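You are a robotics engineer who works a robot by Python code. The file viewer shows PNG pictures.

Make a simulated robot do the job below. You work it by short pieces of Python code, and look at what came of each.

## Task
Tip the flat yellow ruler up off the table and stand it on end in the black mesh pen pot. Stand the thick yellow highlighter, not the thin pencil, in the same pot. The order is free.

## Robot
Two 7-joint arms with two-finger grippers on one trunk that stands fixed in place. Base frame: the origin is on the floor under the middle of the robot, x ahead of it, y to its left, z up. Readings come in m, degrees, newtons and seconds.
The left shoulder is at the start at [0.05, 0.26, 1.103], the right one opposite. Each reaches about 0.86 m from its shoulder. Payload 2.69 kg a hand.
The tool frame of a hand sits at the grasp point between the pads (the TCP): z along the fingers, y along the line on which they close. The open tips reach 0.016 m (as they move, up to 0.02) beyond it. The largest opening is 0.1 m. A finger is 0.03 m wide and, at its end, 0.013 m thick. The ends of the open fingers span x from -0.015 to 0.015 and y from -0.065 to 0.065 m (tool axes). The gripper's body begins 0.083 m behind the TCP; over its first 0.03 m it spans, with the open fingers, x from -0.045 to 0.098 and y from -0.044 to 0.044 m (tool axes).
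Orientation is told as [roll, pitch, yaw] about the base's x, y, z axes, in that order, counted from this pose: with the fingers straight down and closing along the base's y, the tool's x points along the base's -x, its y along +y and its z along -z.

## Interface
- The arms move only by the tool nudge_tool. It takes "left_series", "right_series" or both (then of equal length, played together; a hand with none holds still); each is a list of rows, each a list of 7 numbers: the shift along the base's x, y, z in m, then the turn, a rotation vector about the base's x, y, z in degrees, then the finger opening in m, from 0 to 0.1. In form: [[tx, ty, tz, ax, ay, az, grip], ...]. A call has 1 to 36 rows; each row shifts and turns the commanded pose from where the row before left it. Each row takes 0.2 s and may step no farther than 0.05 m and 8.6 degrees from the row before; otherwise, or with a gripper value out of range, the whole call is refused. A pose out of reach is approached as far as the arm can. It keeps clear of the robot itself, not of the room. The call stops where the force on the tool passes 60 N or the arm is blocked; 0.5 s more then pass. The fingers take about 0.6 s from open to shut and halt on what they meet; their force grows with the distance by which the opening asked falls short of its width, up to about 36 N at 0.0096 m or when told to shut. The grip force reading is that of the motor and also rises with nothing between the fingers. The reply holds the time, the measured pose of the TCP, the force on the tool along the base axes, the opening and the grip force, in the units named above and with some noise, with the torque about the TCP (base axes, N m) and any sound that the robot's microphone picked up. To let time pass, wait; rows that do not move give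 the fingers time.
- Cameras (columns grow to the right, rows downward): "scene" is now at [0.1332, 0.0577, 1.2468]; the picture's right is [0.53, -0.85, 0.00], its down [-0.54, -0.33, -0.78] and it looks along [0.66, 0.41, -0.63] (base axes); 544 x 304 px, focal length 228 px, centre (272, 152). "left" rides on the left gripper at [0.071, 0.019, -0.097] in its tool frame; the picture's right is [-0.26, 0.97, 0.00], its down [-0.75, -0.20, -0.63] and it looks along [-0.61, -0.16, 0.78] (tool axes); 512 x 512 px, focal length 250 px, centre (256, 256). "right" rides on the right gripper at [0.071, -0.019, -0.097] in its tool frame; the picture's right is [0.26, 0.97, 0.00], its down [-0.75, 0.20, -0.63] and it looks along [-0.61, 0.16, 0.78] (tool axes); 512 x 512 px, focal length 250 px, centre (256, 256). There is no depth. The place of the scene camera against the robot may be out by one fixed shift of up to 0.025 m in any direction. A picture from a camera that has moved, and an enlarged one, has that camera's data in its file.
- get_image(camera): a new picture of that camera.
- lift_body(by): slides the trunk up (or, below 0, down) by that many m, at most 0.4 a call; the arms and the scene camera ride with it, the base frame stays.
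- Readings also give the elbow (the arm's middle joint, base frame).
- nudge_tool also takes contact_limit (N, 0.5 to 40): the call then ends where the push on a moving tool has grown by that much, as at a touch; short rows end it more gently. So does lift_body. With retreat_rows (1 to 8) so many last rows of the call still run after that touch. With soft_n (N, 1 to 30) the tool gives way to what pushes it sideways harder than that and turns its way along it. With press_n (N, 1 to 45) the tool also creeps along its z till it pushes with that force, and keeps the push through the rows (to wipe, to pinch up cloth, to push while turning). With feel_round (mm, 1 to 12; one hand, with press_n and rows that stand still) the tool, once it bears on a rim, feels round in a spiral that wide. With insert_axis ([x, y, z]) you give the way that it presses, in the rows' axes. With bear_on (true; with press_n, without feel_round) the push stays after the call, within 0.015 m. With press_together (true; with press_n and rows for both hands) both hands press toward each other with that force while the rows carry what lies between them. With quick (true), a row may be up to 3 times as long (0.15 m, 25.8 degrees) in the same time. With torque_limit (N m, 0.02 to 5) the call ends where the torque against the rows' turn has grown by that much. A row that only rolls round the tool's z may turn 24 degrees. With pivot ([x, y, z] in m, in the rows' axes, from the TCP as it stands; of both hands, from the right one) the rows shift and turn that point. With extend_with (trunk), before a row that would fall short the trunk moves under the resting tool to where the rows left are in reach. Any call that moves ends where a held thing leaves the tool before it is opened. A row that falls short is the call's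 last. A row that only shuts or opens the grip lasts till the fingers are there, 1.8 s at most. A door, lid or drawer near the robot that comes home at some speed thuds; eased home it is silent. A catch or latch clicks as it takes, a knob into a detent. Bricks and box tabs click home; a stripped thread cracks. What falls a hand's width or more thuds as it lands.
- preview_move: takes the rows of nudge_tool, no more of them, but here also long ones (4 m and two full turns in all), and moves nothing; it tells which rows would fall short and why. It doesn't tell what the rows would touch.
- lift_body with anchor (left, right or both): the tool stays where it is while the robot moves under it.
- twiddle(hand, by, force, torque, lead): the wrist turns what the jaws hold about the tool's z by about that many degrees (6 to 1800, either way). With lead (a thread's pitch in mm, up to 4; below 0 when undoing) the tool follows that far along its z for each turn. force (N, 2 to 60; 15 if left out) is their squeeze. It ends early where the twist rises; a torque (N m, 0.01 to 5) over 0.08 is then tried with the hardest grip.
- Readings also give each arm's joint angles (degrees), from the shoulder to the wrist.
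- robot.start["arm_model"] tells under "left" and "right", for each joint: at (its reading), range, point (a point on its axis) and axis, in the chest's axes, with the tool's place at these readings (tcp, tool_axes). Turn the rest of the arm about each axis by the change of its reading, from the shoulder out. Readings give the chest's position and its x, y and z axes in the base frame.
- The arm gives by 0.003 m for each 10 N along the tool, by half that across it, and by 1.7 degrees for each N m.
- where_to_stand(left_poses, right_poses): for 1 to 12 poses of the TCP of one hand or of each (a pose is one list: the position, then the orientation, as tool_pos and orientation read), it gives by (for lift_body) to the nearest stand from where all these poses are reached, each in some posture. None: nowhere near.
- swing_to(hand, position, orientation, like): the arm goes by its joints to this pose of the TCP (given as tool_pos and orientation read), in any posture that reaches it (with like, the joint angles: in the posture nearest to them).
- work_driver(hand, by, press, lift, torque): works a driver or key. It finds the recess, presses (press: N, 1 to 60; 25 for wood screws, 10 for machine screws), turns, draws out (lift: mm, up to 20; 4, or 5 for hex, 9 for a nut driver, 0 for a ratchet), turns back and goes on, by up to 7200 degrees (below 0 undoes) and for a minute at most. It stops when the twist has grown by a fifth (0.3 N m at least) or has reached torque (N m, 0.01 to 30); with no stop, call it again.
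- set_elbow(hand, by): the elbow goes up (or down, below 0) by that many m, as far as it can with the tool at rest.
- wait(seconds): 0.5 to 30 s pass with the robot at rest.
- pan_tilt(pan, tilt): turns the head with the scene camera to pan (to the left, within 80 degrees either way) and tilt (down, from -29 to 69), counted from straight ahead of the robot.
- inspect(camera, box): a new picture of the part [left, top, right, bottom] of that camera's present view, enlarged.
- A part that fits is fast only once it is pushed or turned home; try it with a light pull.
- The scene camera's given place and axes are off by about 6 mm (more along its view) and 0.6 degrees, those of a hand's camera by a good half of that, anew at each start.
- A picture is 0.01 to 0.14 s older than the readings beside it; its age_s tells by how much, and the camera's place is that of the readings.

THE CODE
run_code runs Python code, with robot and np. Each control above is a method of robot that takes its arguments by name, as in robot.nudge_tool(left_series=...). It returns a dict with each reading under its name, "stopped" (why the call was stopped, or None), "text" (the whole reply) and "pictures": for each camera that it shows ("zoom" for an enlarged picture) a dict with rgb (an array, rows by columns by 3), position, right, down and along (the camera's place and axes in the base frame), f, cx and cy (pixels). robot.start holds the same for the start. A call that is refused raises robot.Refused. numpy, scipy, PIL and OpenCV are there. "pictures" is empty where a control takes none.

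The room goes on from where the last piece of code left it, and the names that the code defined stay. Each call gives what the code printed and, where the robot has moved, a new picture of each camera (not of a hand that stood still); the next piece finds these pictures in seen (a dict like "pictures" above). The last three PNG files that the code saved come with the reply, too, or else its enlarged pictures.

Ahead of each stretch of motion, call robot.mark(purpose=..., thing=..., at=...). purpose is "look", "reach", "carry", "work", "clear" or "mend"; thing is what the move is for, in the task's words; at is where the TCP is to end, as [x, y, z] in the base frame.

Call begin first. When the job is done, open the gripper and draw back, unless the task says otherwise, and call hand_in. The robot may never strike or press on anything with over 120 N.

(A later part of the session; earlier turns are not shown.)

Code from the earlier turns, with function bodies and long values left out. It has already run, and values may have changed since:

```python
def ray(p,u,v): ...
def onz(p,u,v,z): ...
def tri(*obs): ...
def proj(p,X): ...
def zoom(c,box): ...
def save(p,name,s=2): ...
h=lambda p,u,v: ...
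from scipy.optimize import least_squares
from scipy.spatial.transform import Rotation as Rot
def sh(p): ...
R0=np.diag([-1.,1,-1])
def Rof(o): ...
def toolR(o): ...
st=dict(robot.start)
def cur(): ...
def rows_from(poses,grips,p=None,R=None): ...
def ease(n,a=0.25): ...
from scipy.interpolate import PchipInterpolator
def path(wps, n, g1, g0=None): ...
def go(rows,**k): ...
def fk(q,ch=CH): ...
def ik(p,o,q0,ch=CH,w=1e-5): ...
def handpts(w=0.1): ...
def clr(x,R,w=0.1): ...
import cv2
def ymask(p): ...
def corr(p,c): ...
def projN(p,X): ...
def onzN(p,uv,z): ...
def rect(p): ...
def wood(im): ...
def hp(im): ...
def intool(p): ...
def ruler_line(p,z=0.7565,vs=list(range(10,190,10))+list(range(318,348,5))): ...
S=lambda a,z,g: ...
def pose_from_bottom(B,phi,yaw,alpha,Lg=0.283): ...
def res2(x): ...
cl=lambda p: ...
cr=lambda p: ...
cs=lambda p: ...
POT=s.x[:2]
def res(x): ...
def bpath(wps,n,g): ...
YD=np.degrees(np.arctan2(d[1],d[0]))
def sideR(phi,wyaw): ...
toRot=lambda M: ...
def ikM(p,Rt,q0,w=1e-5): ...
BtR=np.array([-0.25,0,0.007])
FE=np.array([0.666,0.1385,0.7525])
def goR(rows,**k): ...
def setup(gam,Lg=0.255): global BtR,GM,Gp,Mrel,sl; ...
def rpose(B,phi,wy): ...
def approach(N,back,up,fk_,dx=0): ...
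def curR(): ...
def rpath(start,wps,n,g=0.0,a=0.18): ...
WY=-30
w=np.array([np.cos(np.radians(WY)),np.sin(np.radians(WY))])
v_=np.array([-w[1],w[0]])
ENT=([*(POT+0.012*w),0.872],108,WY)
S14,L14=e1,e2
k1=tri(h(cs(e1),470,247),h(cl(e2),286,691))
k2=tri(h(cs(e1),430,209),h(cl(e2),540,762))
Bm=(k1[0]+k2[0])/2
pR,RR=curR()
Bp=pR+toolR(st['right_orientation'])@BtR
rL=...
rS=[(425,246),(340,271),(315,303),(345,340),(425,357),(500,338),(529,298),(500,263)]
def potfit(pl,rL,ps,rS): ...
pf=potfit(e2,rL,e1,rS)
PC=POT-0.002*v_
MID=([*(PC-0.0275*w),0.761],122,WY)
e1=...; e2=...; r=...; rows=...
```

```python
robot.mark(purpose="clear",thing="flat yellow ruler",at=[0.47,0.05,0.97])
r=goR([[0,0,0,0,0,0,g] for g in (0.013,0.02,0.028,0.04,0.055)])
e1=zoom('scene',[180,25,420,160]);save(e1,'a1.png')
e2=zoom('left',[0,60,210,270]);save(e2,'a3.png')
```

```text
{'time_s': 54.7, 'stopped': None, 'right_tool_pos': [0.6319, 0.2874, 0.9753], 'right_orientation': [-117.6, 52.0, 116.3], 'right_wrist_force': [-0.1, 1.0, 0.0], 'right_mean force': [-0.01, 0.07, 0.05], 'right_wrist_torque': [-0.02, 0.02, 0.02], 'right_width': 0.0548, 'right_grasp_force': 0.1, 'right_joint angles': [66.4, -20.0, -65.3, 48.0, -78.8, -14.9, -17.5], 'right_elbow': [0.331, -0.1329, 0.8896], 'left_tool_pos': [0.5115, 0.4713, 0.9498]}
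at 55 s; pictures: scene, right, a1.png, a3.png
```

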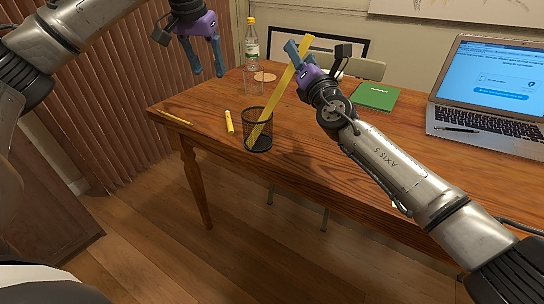

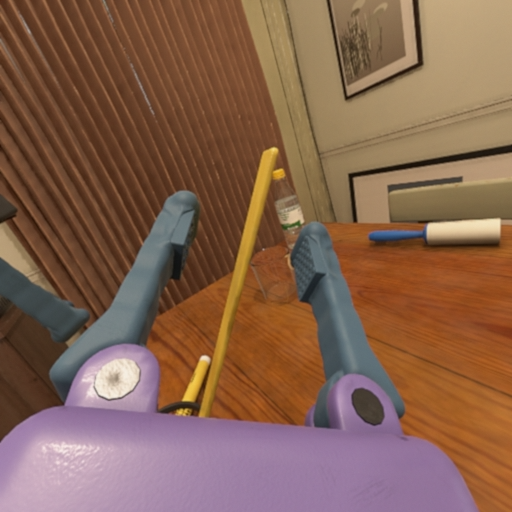

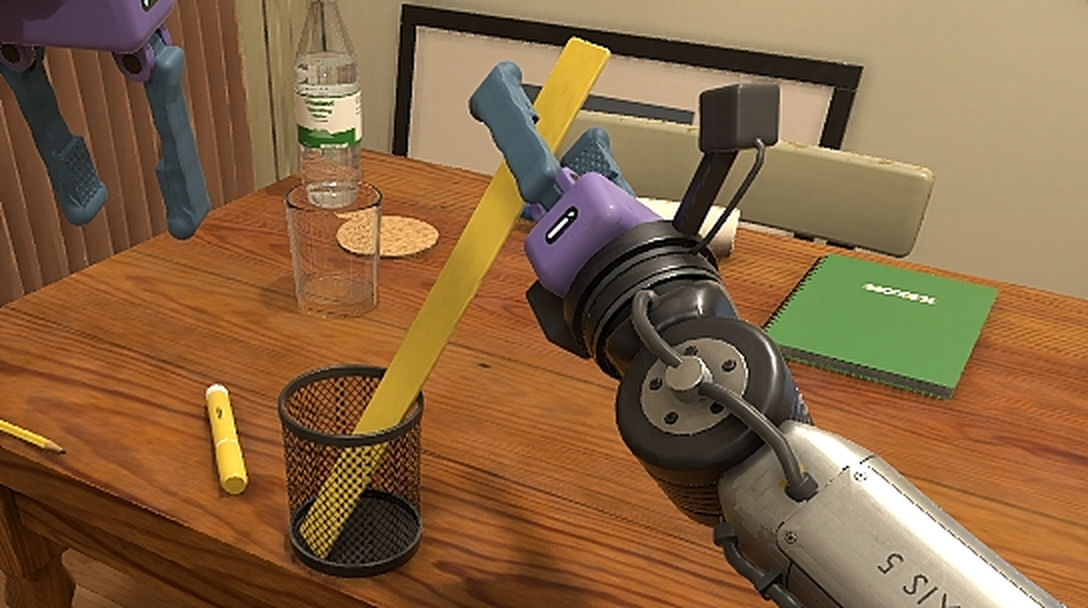

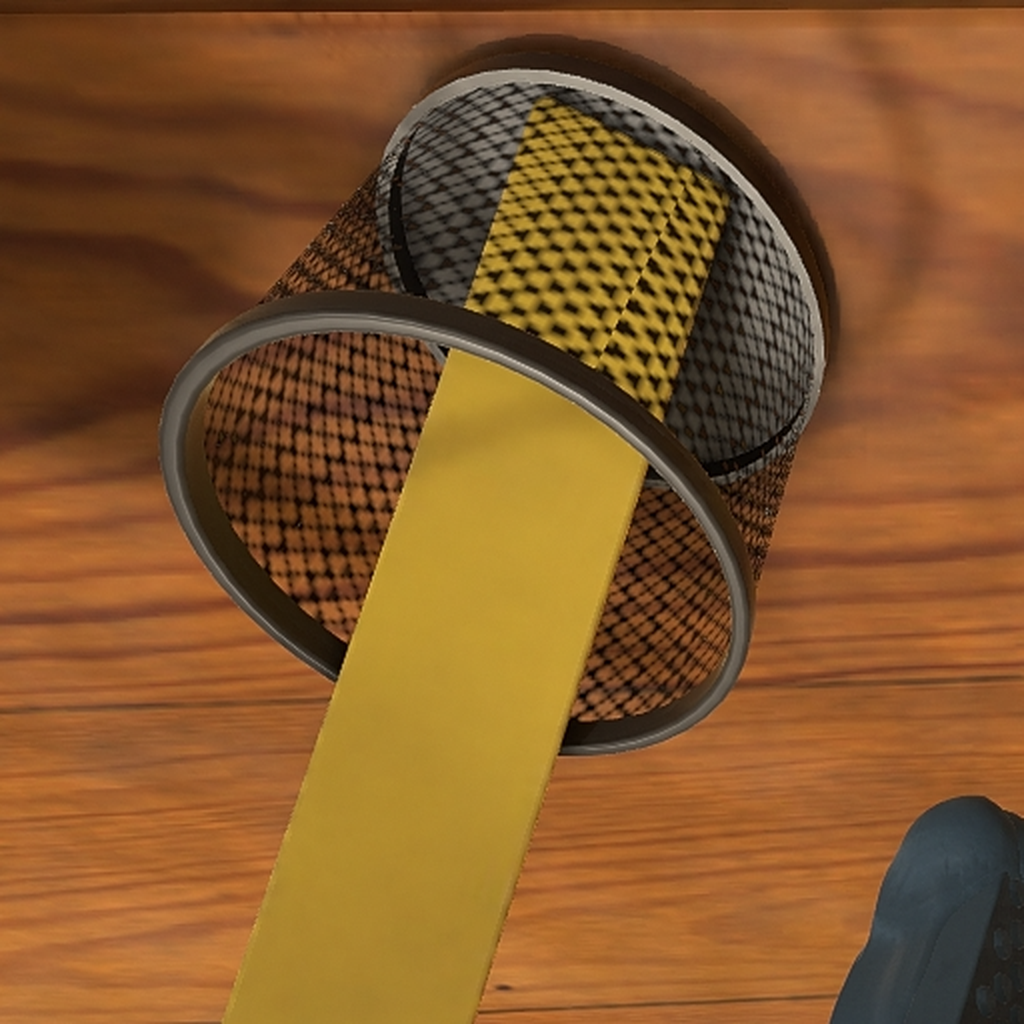

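```python
L15=e2;S15=e1
pf=potfit(e2,[(u-1,v+2) for u,v in rL],S14,rS)
uv=lambda X_,c=pf[:2]:(round(float((X_[:2]-c)@w),4),round(float((X_[:2]-c)@v_),4),round(float(X_[2]),4))
b1_=tri(h(cl(e2),541,94),h(cs(e1),322,560));b2_=tri(h(cl(e2),732,186),h(cs(e1),298,535));print(b1_,b2_,uv(b1_[0]),uv(b2_[0]))
def plane(p,a,b):
    o,d1=ray(*h(p,*a));o,d2=ray(*h(p,*b));N=np.cross(d1,d2);return N/np.linalg.norm(N),o
def line_at(pl1,pl2,z):
    A=np.array([pl1[0],pl2[0],[0,0,1]]);return np.linalg.solve(A,[pl1[0]@pl1[1],pl2[0]@pl2[1],z])
for nm,pa,pb in (('+v',plane(cl(e2),(730,192),(474,1020)),plane(cs(e1),(356,432),(569,38))),('-v',plane(cl(e2),(538,102),(223,1020)),plane(cs(e1),(402,428),(612,51)))):
    print(nm,[uv(line_at(pa,pb,z)) for z in (0.755,0.80,0.846,0.95)])
hz=zoom('left',[195,90,315,210]);save(hz,'a1.png')
hs=zoom('scene',[205,100,285,160]);save(hs,'a2.png')
```

```text
rim [0.54127524 0.35178033 0.84608193 0.03996298] 0.0016543431740897868
(array([0.5054, 0.3519, 0.7551]), [0.0001, 0.0001]) (array([0.5211, 0.3809, 0.7527]), [0.0009, 0.0009]) (-0.0311, -0.0178, 0.7551) (-0.032, 0.0151, 0.7527)
+v [(-0.0293, 0.0151, 0.755), (-0.0003, 0.0153, 0.8), (0.0294, 0.0155, 0.846), (0.0965, 0.016, 0.95)]
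-v [(-0.0268, -0.0186, 0.755), (0.0021, -0.0186, 0.8), (0.0316, -0.0186, 0.846), (0.0982, -0.0187, 0.95)]
at 55 s; pictures: a1.png, a2.png
```

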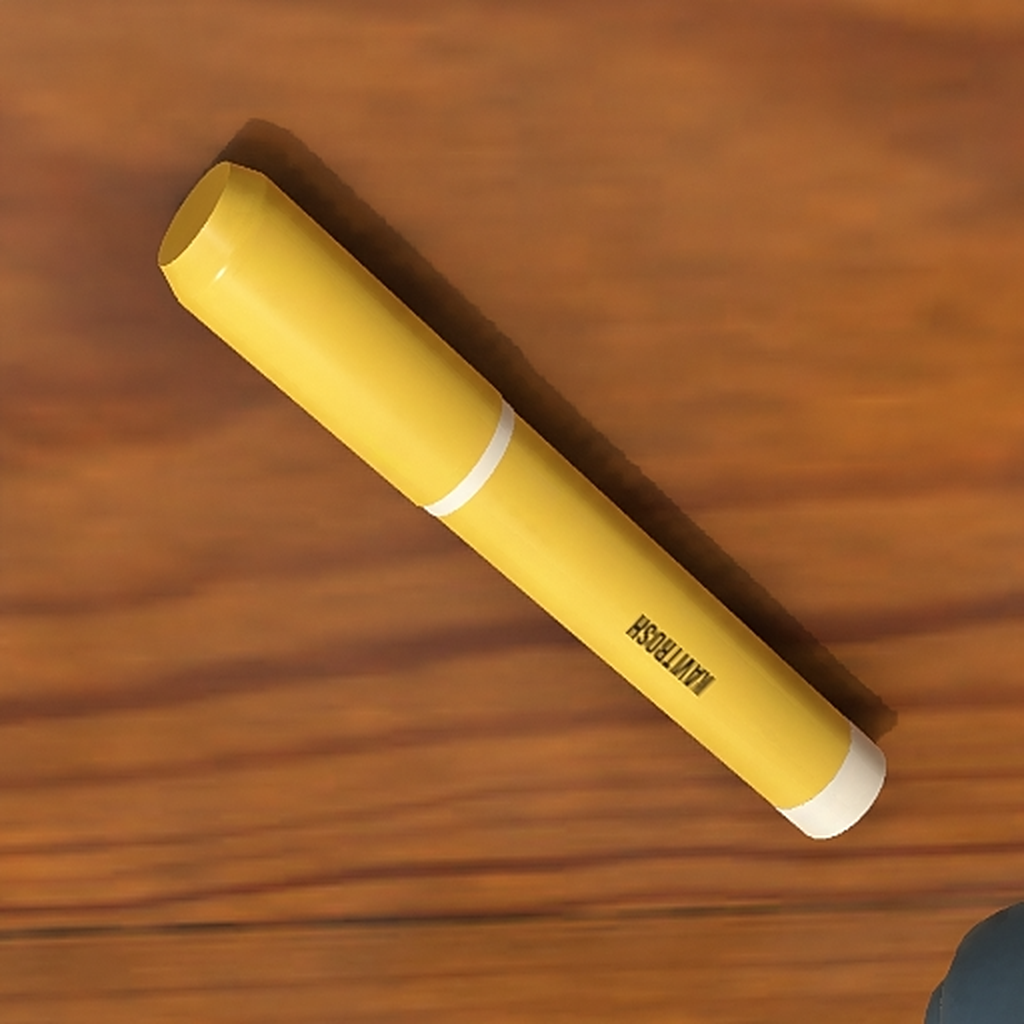

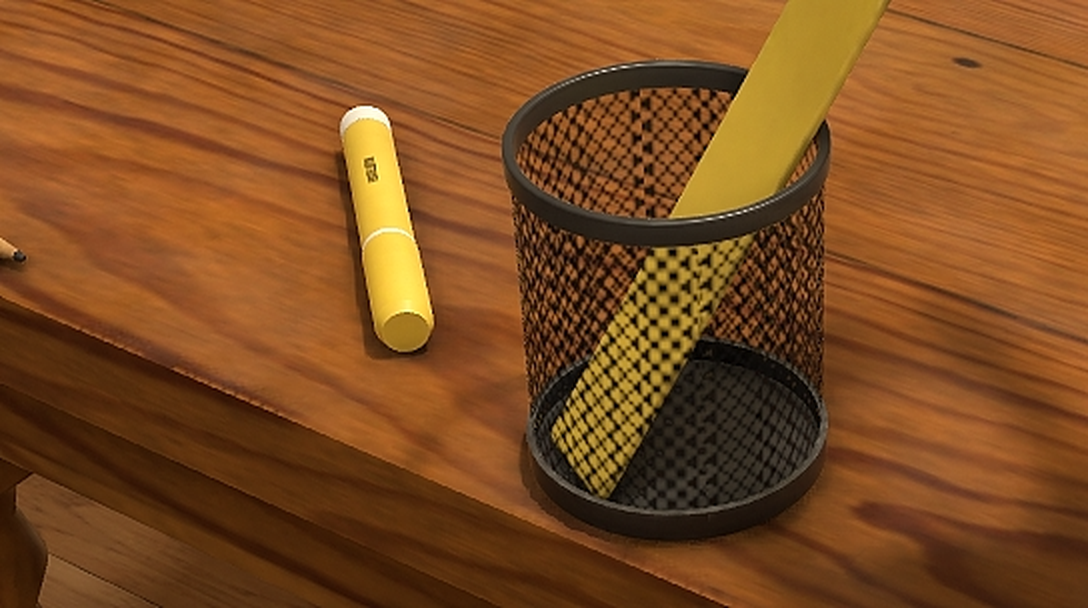

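```python
HA=tri(h(cl(hz),195,213),h(cs(hs),405,331));print(HA)
HA=onz(*h(cl(hz),195,213),0.760);HB=onz(*h(cl(hz),843,790),0.7595)
hy=np.degrees(np.arctan2(*(HB-HA)[[1,0]]));e=(HB-HA)/np.linalg.norm(HB-HA);print(HA,HB,np.linalg.norm(HB-HA),hy)
for a,b in (((265,174),(180,301)),((503,397),(421,506)),((850,722),(776,808))):
    o,d1_=ray(*h(cl(hz),*a));o,d2_=ray(*h(cl(hz),*b));
    print('dia',sum(abs((HA-o)@np.cross(dd,e)/np.linalg.norm(np.cross(dd,e))) for dd in (d1_,d2_)))
GAP=pf[:2]+0.0265*v_;print(GAP)
HG=HB-0.016*e
pR,RR=curR();zz=toolR(st['right_orientation'])[:,2]
K=np.array([pR,pR-0.06*zz,[0.555,0.08,0.975]]);f=PchipInterpolator([0,0.27,1],K)
N=10;rr=rows_from([(f(min(s,1)),RR) for s in ease(N)],np.linspace(0.06,0.1,N),pR,RR)
for pit in (4,0):
  for psi in (-30,-10):
    lr=path([([*(HG[:2]-0.012*e[:2]),0.87],[0,pit-4,hy-4]),([*HG[:2],0.80],[0,pit,hy])],N,0.04,0.045)
    seq=[([*HG[:2],0.769],[0,pit,hy]),([*HG[:2],0.81],[0,pit-3,hy]),([0.585,0.49,0.90],[0,-30,30]),([0.56,0.43,0.97],[0,-65,5]),([0.547,0.378,0.975],[0,-90+pit,psi]),([0.547,0.378,0.92],[0,-90+pit,psi]),([0.547,0.378,0.865],[0,-90+pit,psi]),([0.49,0.40,0.89],[0,-90+pit,psi])]
    r2=rows_from([(a,Rof(b)) for a,b in seq],[0.02]*len(seq),np.array([*HG[:2],0.80]),Rof([0,pit,hy]))
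    print(pit,psi,robot.preview_move(left_series=lr+r2,right_series=rr+[[0,0,0,0,0,0,0.1]]*len(r2))['text'])
```

```text
(array([0.5355, 0.4436, 0.7585]), [0.0004, 0.0004])
[0.53527807 0.44354288 0.76      ] [0.61986301 0.53085145 0.7595    ] 0.12156334388342535 45.90776788842572
dia 0.016924824825041172
dia 0.016602053672808516
dia 0.01602152602891178
[0.55452524 0.37473001]
4 -30 every row is in reach
4 -10 every row is in reach
0 -30 every row is in reach
0 -10 every row is in reach
at 55 s; pictures: scene
```

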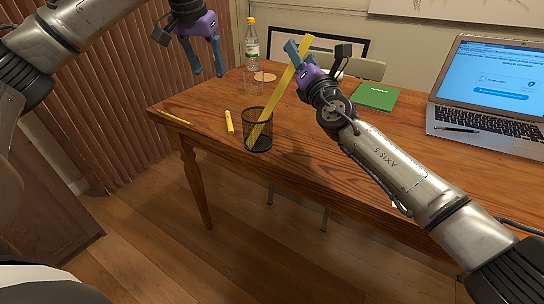

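```python
HG=HB-0.015*e
robot.mark(purpose="reach",thing="thick yellow highlighter",at=[round(float(HG[0]),3),round(float(HG[1]),3),0.769])
lr=path([([*(HG[:2]-0.012*e[:2]),0.87],[0,-4,hy-4]),([*HG[:2],0.80],[0,0,hy])],N,0.04,0.045)
r=goR(rr,left_series=lr);print(st['left_orientation'],st['left_joint angles'])
e1=zoom('scene',[170,80,330,170]);save(e1,'a1.png')
e2=zoom('left',[100,0,380,280]);save(e2,'a2.png')
```

```text
{'time_s': 57.3, 'stopped': None, 'right_tool_pos': [0.5559, 0.0817, 0.9731], 'right_orientation': [-117.4, 52.2, 116.4], 'right_wrist_force': [-0.7, -1.1, 0.2], 'right_mean force': None, 'right_wrist_torque': [0.03, 0.01, 0.01], 'right_width': 0.0995, 'right_grasp_force': 0.1, 'right_joint angles': [61.0, 21.8, -71.7, 103.9, -37.8, -25.9, -49.1], 'right_elbow': [0.3279, -0.363, 0.8586], 'left_tool_pos': [0.6069, 0.5198, 0.8003]}
[0.0, -0.5, 45.8] [80.7, 46.1, -67.2, 45.9, 73.8, -96.8, 43.3]
at 57 s; pictures: scene, right, left, a1.png, a2.png
```

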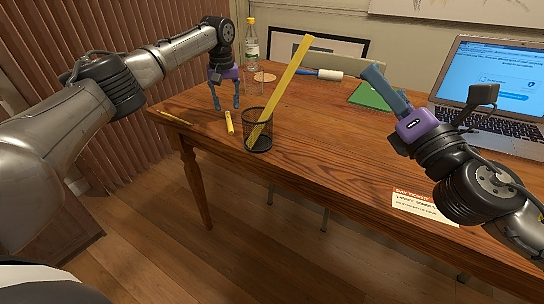

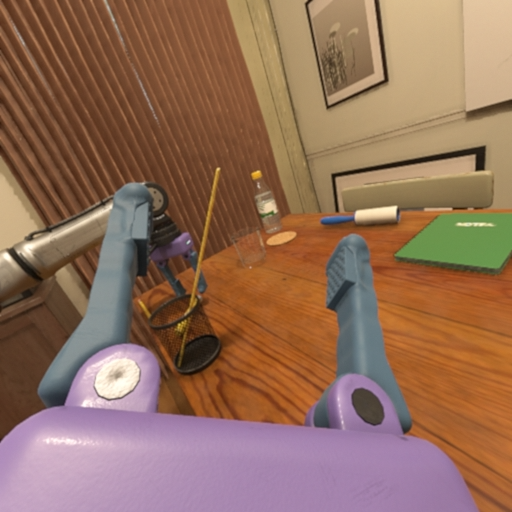

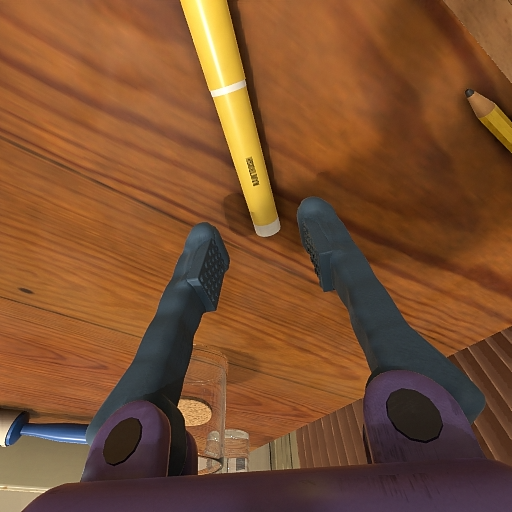

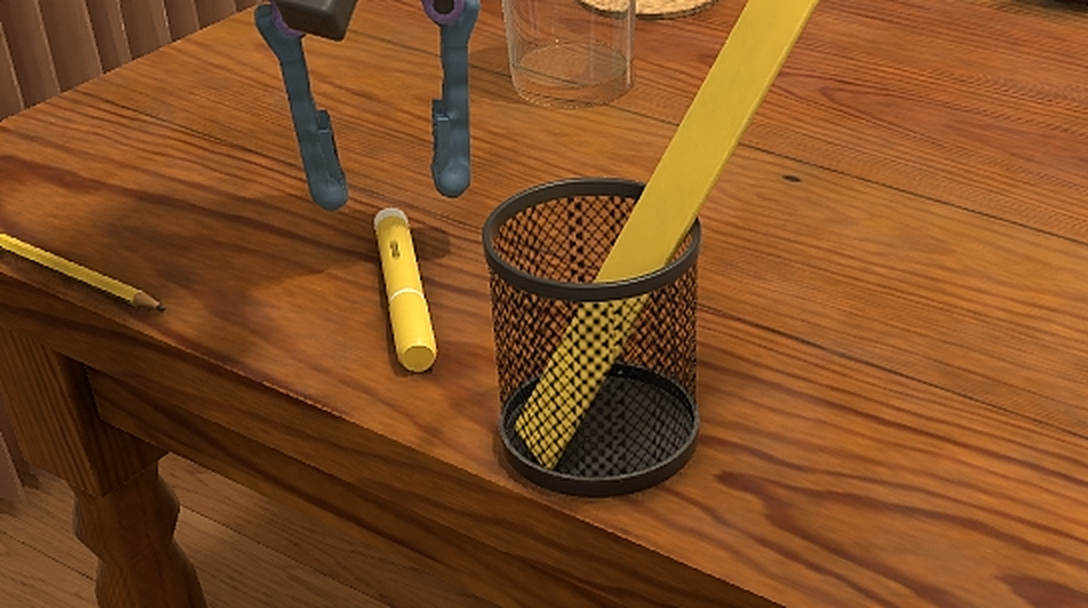

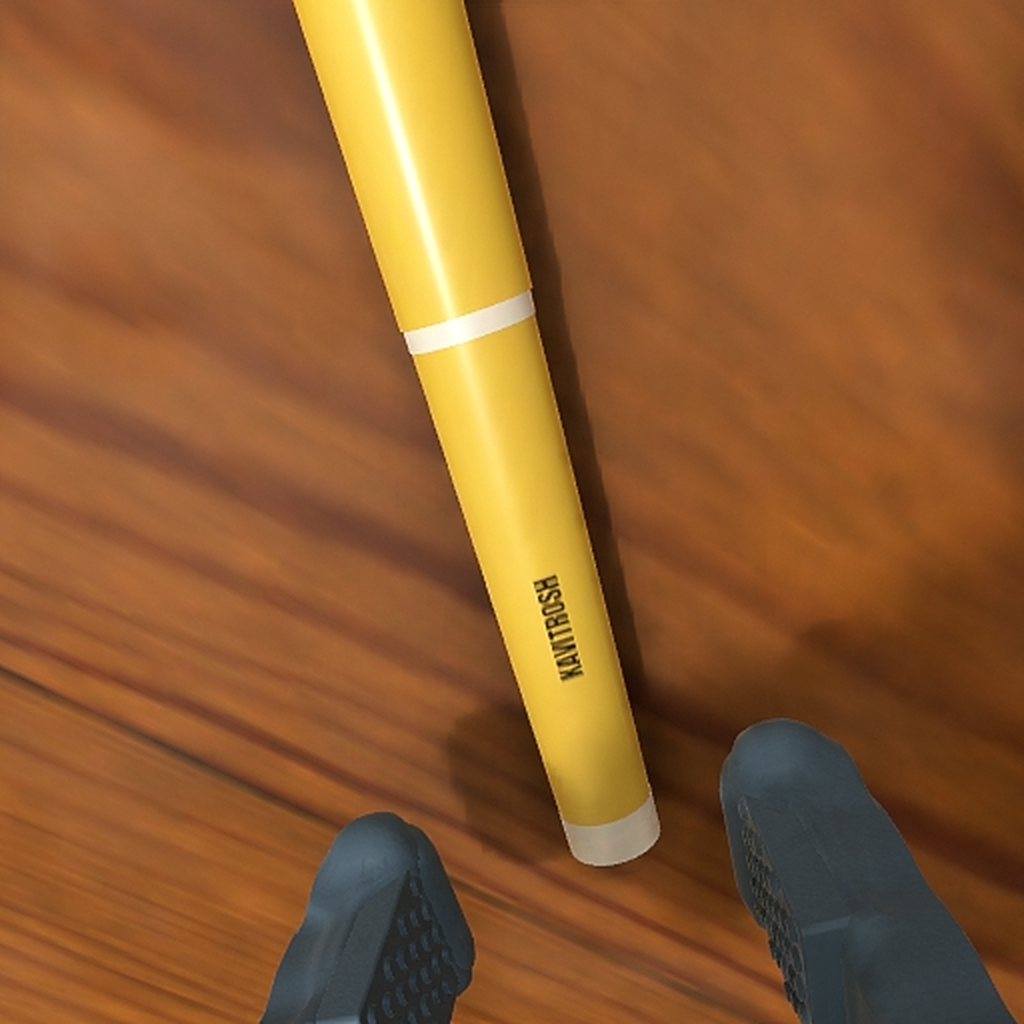

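```python
T=np.array(st['left_tool_pos']);ne=np.array([-e[1],e[0],0])
a=onz(*h(cl(e2),379,0),0.7595);b=onz(*h(cl(e2),615,840),0.7593)
print([(round((x-T)@e,4),round((x-T)@ne,4)) for x in (a,b)],np.degrees(np.arctan2(*(b-a)[[1,0]])))
hy2=np.degrees(np.arctan2(*(b-a)[[1,0]]));HG=b-0.015*e
if np.linalg.norm((HG-T)[:2])<0.007 and abs(hy2-hy)<2:
    rows=path([([*HG[:2],0.785],[0,-0.2,hy2]),([*HG[:2],0.7705],[0,-0.2,hy2])],5,0.03,0.04)+[[0,0,-0.0008,0,0,0,0.023],[0,0,-0.0007,0,0,0,0.023],[0,0,0,0,0,0,0.0122],[0,0,0,0,0,0,0.0122]]
    r=go(rows)
    e1=zoom('scene',[195,95,275,140]);save(e1,'a1.png')
    e2=zoom('left',[100,30,380,310]);save(e2,'a2.png')
```

```text
[(np.float64(-0.0892), np.float64(-0.0002)), (np.float64(0.0188), np.float64(-0.0))] 46.02315890172789
{'time_s': 59.8, 'stopped': None, 'left_tool_pos': [0.6107, 0.5215, 0.7694], 'left_orientation': [0.1, 0.2, 46.2], 'left_wrist_force': [-0.2, -0.2, -0.3], 'left_wrist_torque': [-0.01, -0.02, -0.02], 'left_width': 0.016, 'left_grasp_force': 11.1, 'left_joint angles': [78.0, 44.6, -66.9, 42.8, 73.4, -93.7, 42.1], 'left_elbow': [0.2928, 0.481, 0.9591], 'chest position': [0.0003, 0.0002, 1.0032]}
at 60 s; pictures: scene, left, a1.png, a2.png
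```

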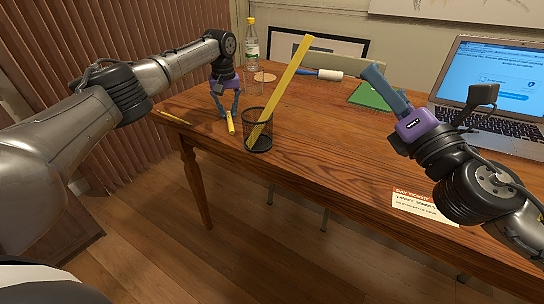

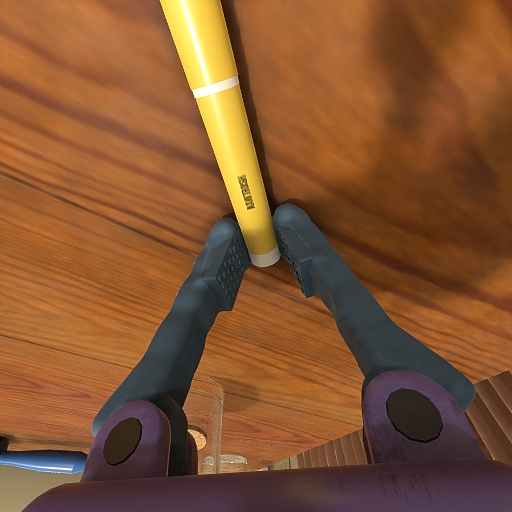

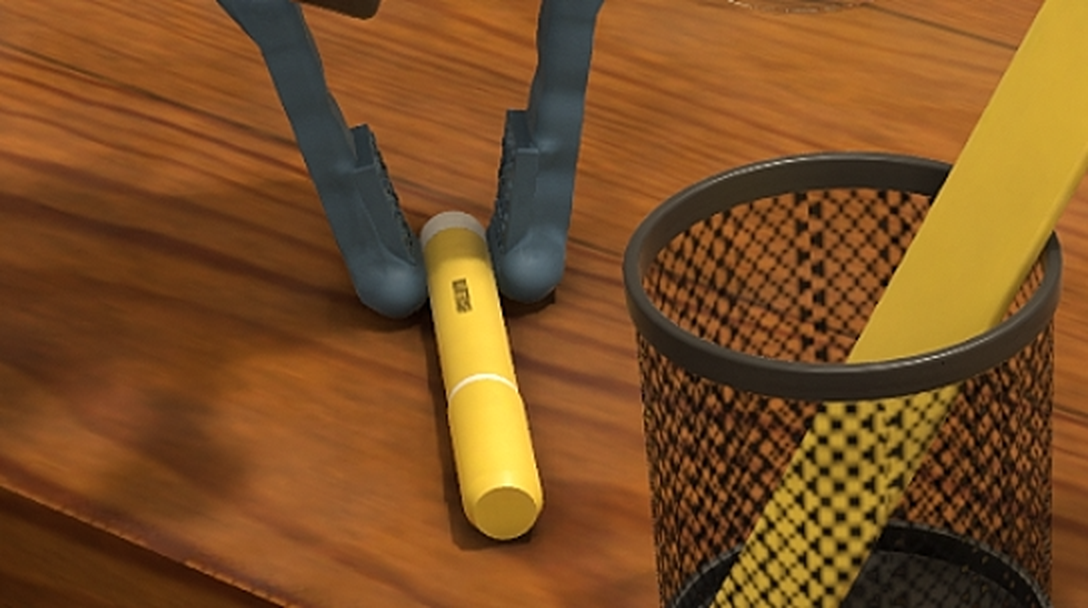

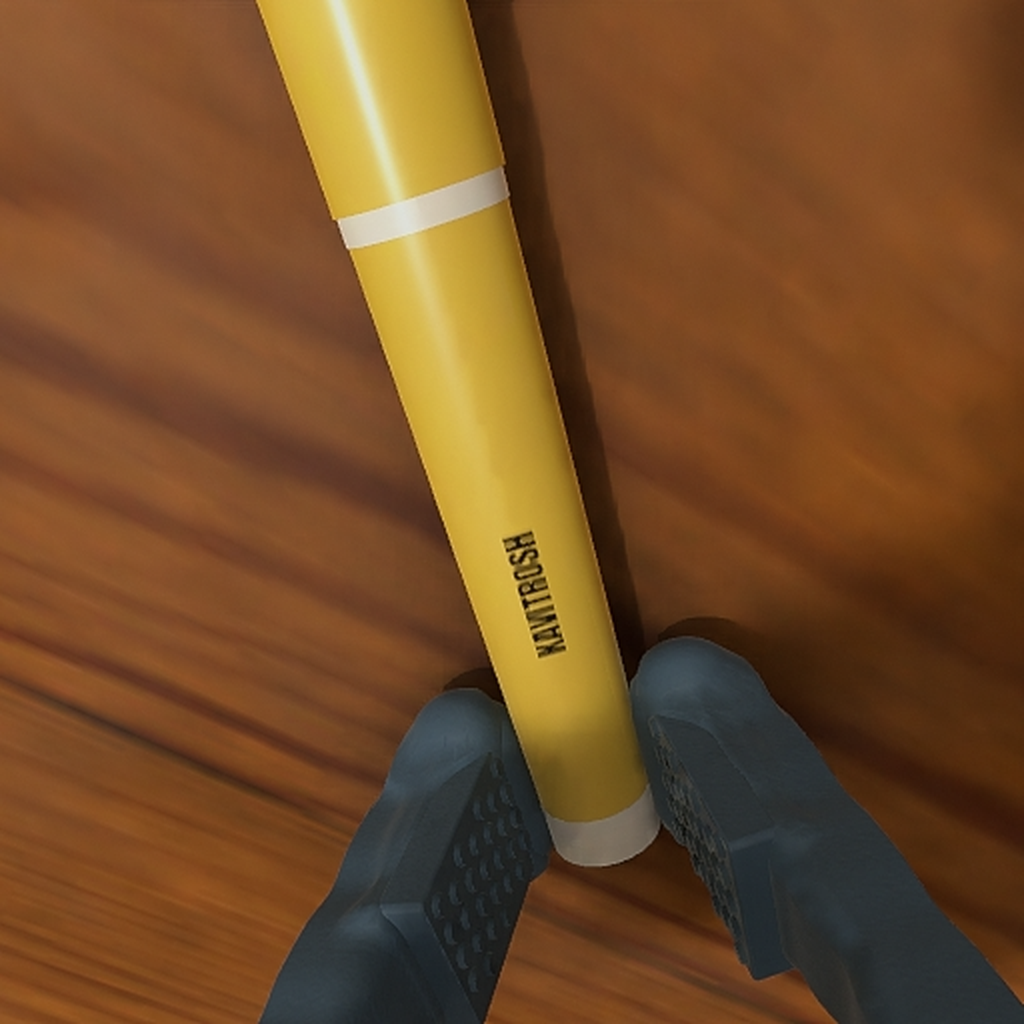

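```python
H0=e2;TH=(np.array(st['left_tool_pos']),toolR(st['left_orientation']))
robot.mark(purpose="carry",thing="thick yellow highlighter",at=[0.546,0.379,0.866])
r=go([[0,0,0.006,0,0,0,0.0122],[0,0,0.012,0,0,0,0.0122],[0,0,0.008,0,0,0,0.0122]])
e2=zoom('left',[100,30,380,310]);save(e2,'a2.png')
def shift(pa,pb,box):
    g=lambda p:np.asarray(p['rgb']).astype(np.float32).sum(-1)
    l,t,r_,b=box;c=cv2.matchTemplate(g(pb)[t-25:b+25,l-25:r_+25],g(pa)[t:b,l:r_],cv2.TM_CCOEFF_NORMED)
    y,x=np.unravel_index(c.argmax(),c.shape);return x-25,y-25,round(float(c.max()),2)
print(shift(H0,e2,(248,262,286,333)),shift(H0,e2,(180,80,245,130)))
```

```text
{'time_s': 60.8, 'stopped': None, 'left_tool_pos': [0.6111, 0.5209, 0.7939], 'left_orientation': [0.1, 0.1, 46.2], 'left_wrist_force': [0.4, -0.4, 0.4], 'left_wrist_torque': [0.08, 0.01, -0.01], 'left_width': 0.016, 'left_grasp_force': 10.7, 'left_joint angles': [80.4, 44.7, -66.4, 42.9, 72.8, -96.4, 42.0], 'left_elbow': [0.2923, 0.4789, 0.9692], 'chest position': [0.0003, 0.0003, 1.0032]}
(np.int64(0), np.int64(0), 1.0) (np.int64(0), np.int64(0), 1.0)
at 61 s; pictures: scene, left, a2.png
```

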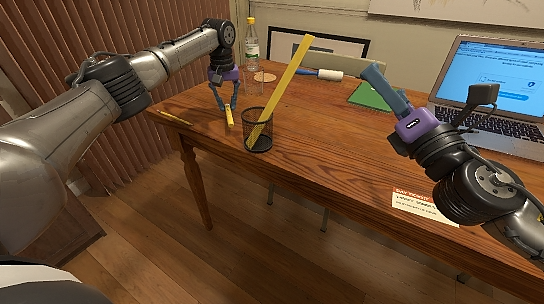

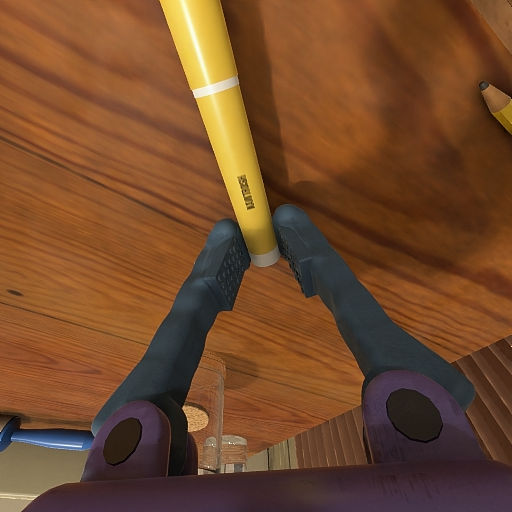

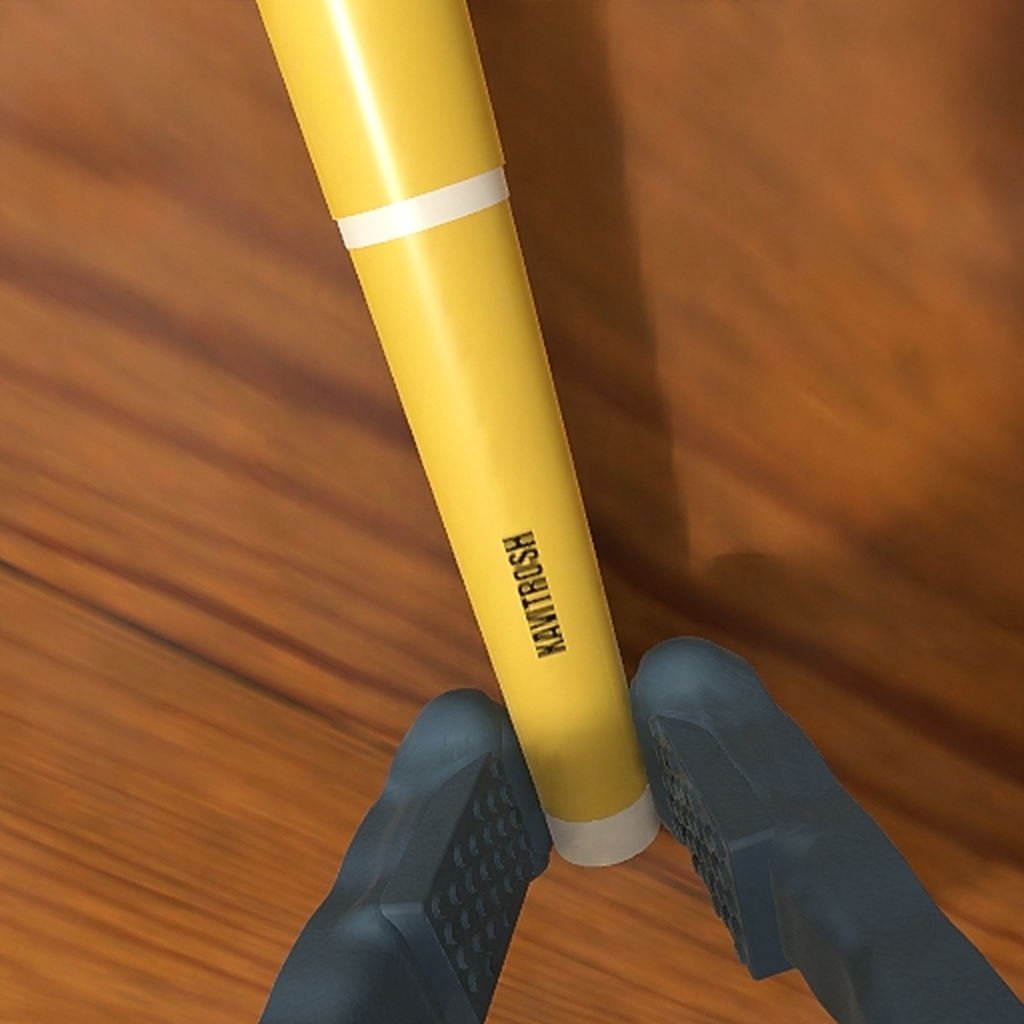

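```python
Ht=np.array([0.107,0,0.0102]);PSI=15
def hp_(u,v,z,psi=PSI,pit=-90): 
    o=[0,pit,psi];return np.array([*(pf[:2]+u*w+v*v_),z])-toolR(o)@Ht,o
ENTH=hp_(-0.003,0.023,0.864);print(ENTH)
st['left_orientation']=[0.0,0.0,46.1]
rows=path([([0.603,0.507,0.875],[0,-24,42]),([0.575,0.455,0.962],[0,-60,30]),([0.545,0.395,0.982],[0,-85,18]),ENTH],18,0.0122)
p,R=cur()
for k,x in enumerate(rows):
    p=p+x[:3];R=Rot.from_rotvec(x[3:6],degrees=True)*R;M=R.as_matrix()@R0;tip=p+M@Ht
    W=handpts(0.016)@M.T+p;rp=np.array([[*(pf[:2]+(0.031+(z-0.846)*0.645)*w+v*v_),z] for z in np.linspace(0.846,1.02,20) for v in (-0.018,0,0.016)])
    if k%2: print(np.round(p,3),uv(tip),round(clr(p,M,0.016)[0],3),round(np.linalg.norm(W[:,None]-rp[None],axis=2).min(),3))
mx=np.linalg.norm(np.array(rows)[:,3:6],axis=1).max()
t=robot.preview_move(left_series=rows+[[0,0,-0.02,0,0,0,0.0122]]*5+[[0,0,-0.008,0,0,0,0.0122],[0,0,0.03,0,0,0,0.03],[-0.04,0.03,0.04,0,0,0,0.03]])['text'];print(t,mx)
```

```text
(array([0.54032473, 0.37055896, 0.971     ]), [0, -90, 15])
[0.61  0.52  0.806] (-0.0504, 0.0772, 0.7895) 0.047 0.075
[0.608 0.515 0.839] (-0.0519, 0.0764, 0.8057) 0.054 0.075
[0.602 0.505 0.882] (-0.0532, 0.0763, 0.825) 0.066 0.082
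[0.593 0.489 0.92 ] (-0.0527, 0.0747, 0.8438) 0.075 0.094
[0.581 0.467 0.952] (-0.0486, 0.0704, 0.8598) 0.076 0.103
[0.568 0.443 0.969] (-0.0406, 0.0642, 0.8671) 0.067 0.103
[0.552 0.414 0.98 ] (-0.0283, 0.0508, 0.8734) 0.058 0.093
[0.543 0.385 0.979] (-0.0117, 0.0331, 0.8713) 0.05 0.078
[0.54  0.371 0.971] (-0.003, 0.023, 0.864) 0.045 0.069
every row is in reach 7.108609725501348
at 61 s; pictures: scene
```

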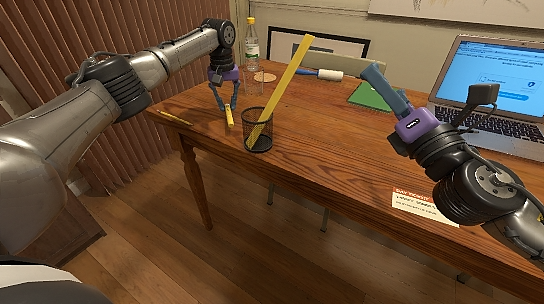

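```python
r=go(rows)
e1=zoom('scene',[195,70,355,160]);save(e1,'a1.png')
e2=zoom('left',[100,30,380,310]);print(shift(H0,e2,(248,262,286,333)),shift(H0,e2,(180,80,245,130)))
e3=zoom('right',[110,240,250,380]);save(e3,'a3.png')
```

```text
{'time_s': 64.9, 'stopped': None, 'left_tool_pos': [0.541, 0.3716, 0.9731], 'left_orientation': [-121.6, -89.9, 136.9], 'left_wrist_force': [0.6, 0.3, -0.7], 'left_wrist_torque': [0.02, 0.02, 0.01], 'left_width': 0.0157, 'left_grasp_force': 11.1, 'left_joint angles': [71.1, 75.0, -76.1, 132.2, -6.6, -71.9, 90.2], 'left_elbow': [0.1489, 0.5709, 0.9772], 'chest position': [0.0003, 0.0002, 1.0029]}
(np.int64(0), np.int64(0), 0.95) (np.int64(4), np.int64(-1), 0.81)
at 65 s; pictures: scene, left, a1.png, a3.png
```

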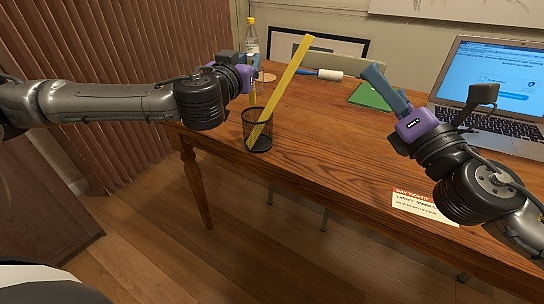

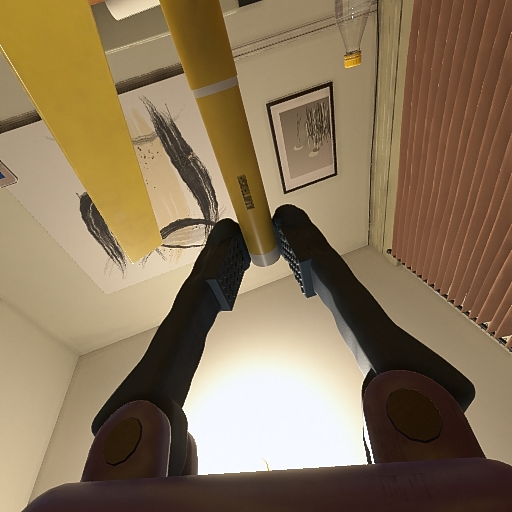

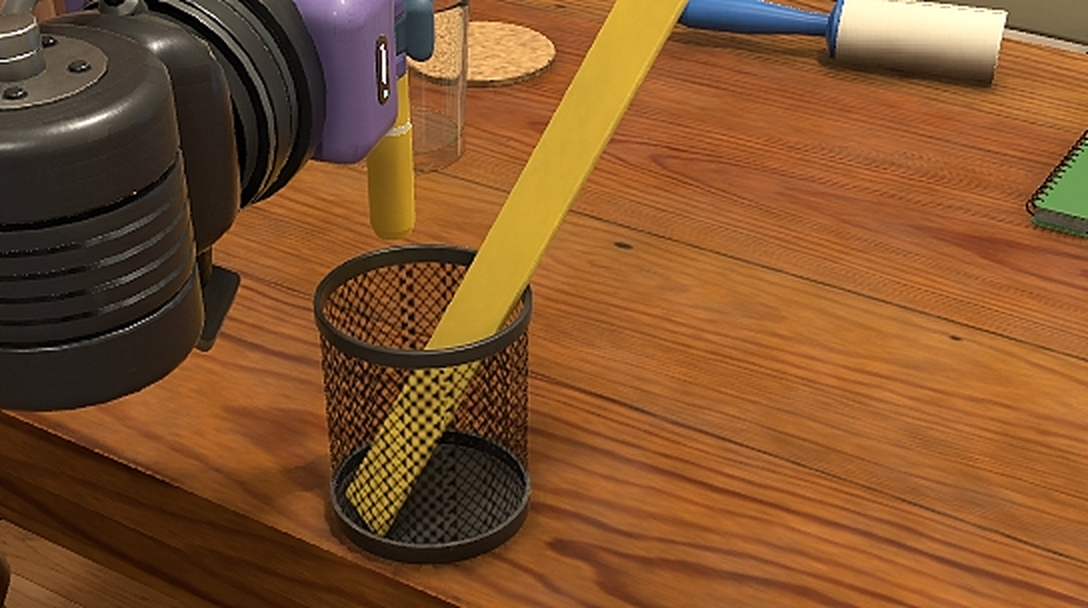

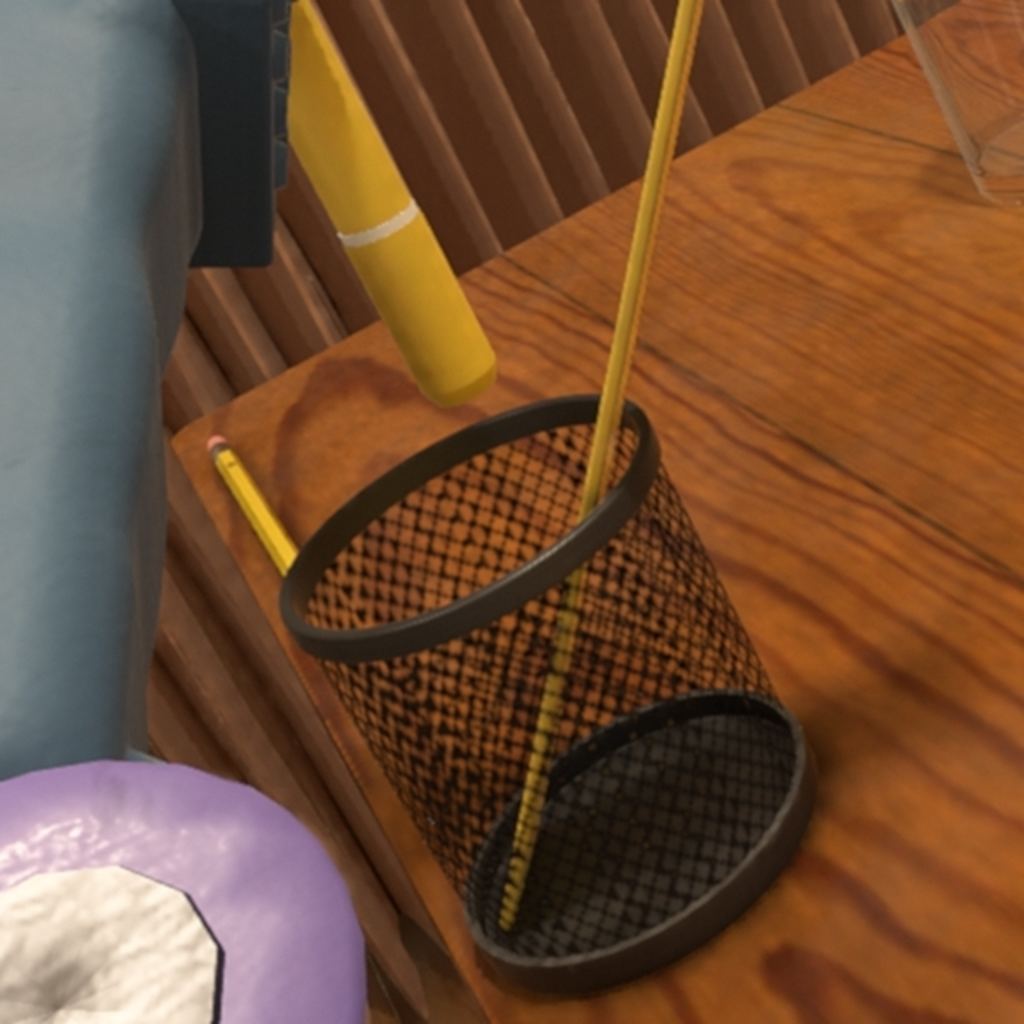

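```python
P16=dict(seen);S16,R16=e1,e3
T=np.array(st['left_tool_pos']);M=toolR(st['left_orientation']);print('kin',uv(T+M@Ht),np.round(M[:,0],4))
rR=[(284,605),(320,540),(400,468),(500,417),(590,398),(645,425),(630,480),(560,548),(460,605),(340,638)]
rS2=[(u+1,v+1) for u,v in rS]
def res(x):
    return [np.linalg.norm(onz(*h(cr(e3),u,v),x[2])[:2]-x[:2])-0.0395 for u,v in rR]+[np.linalg.norm(onz(*h(cs(e1),u,v),x[2])[:2]-x[:2])-0.0395 for u,v in rS2]
s=least_squares(res,[.54,.35,.85]);print(s.x,np.abs(s.fun).max())
tp=tri(h(cs(e1),393,229),h(cr(e3),465,389));print(tp,uv(tp[0],s.x[:2]),uv(tp[0]))
p=cl(P16['left']);m=ymask(P16['left'])
E1=[];E2=[]
for v in range(70,215,8):
    u=np.where(m[v,:180])[0];E1.append((u.min(),v+.5));E2.append((u.max()+1,v+.5))
for E,nm in ((E1,'-v'),(E2,'+v')):
    out=[]
    for u,v in E[::4]:
        o,dd=ray(p,u,v);Nn=np.array([*w,-0.645]);P_=np.array([*(pf[:2]+0.0305*w),0.846]);x=o+dd*((P_-o)@Nn)/(dd@Nn);out.append(uv(x))
    print(nm,out)
```

```text
kin (-0.0028, 0.0242, 0.8661) [ 0.0013 -0.0012 -1.    ]
[0.53684117 0.3480298  0.84797164] 0.003719949684339356
(array([0.5494, 0.3708, 0.8644]), [0.0017, 0.0017]) (-0.0005, 0.026, 0.8644) (-0.0025, 0.0205, 0.8644)
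-v [(0.0547, -0.0201, 0.8836), (0.0611, -0.0201, 0.8934), (0.069, -0.02, 0.9057), (0.0791, -0.0203, 0.9213), (0.0926, -0.0203, 0.9424)]
+v [(0.0592, 0.0154, 0.8905), (0.067, 0.015, 0.9026), (0.0769, 0.015, 0.9179), (0.0895, 0.015, 0.9375), (0.1064, 0.0149, 0.9637)]
at 65 s; pictures: none, as the robot has not moved
```

```python
dv=0.002*v_
r=go([[float(dv[0]*k),float(dv[1]*k),float(-0.048*k),0,0,0,0.0122] for k in (0.15,0.28,0.3,0.19,0.08)])
e1=zoom('scene',[220,85,320,160]);save(e1,'a1.png')
e2=zoom('left',[0,0,330,330]);save(e2,'a2.png')
e3=zoom('right',[110,240,250,380]);save(e3,'a3.png')
T=np.array(st['left_tool_pos']);M=toolR(st['left_orientation']);print('kin',uv(T+M@Ht),np.round(M[:,0],4))
```

```text
{'time_s': 66.3, 'stopped': None, 'left_tool_pos': [0.5407, 0.3744, 0.9253], 'left_orientation': [-114.0, -89.8, 129.2], 'left_wrist_force': [0.1, -0.1, -0.3], 'left_wrist_torque': [-0.01, -0.01, 0.02], 'left_width': 0.0157, 'left_grasp_force': 10.7, 'left_joint angles': [64.7, 74.2, -78.7, 130.2, -15.7, -71.4, 96.1], 'left_elbow': [0.1534, 0.5708, 0.9613], 'chest position': [0.0003, 0.0002, 1.0029]}
kin (-0.0043, 0.0264, 0.8183) [ 0.0022 -0.0027 -1.    ]
at 66 s; pictures: scene, left, a1.png, a2.png, a3.png
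```

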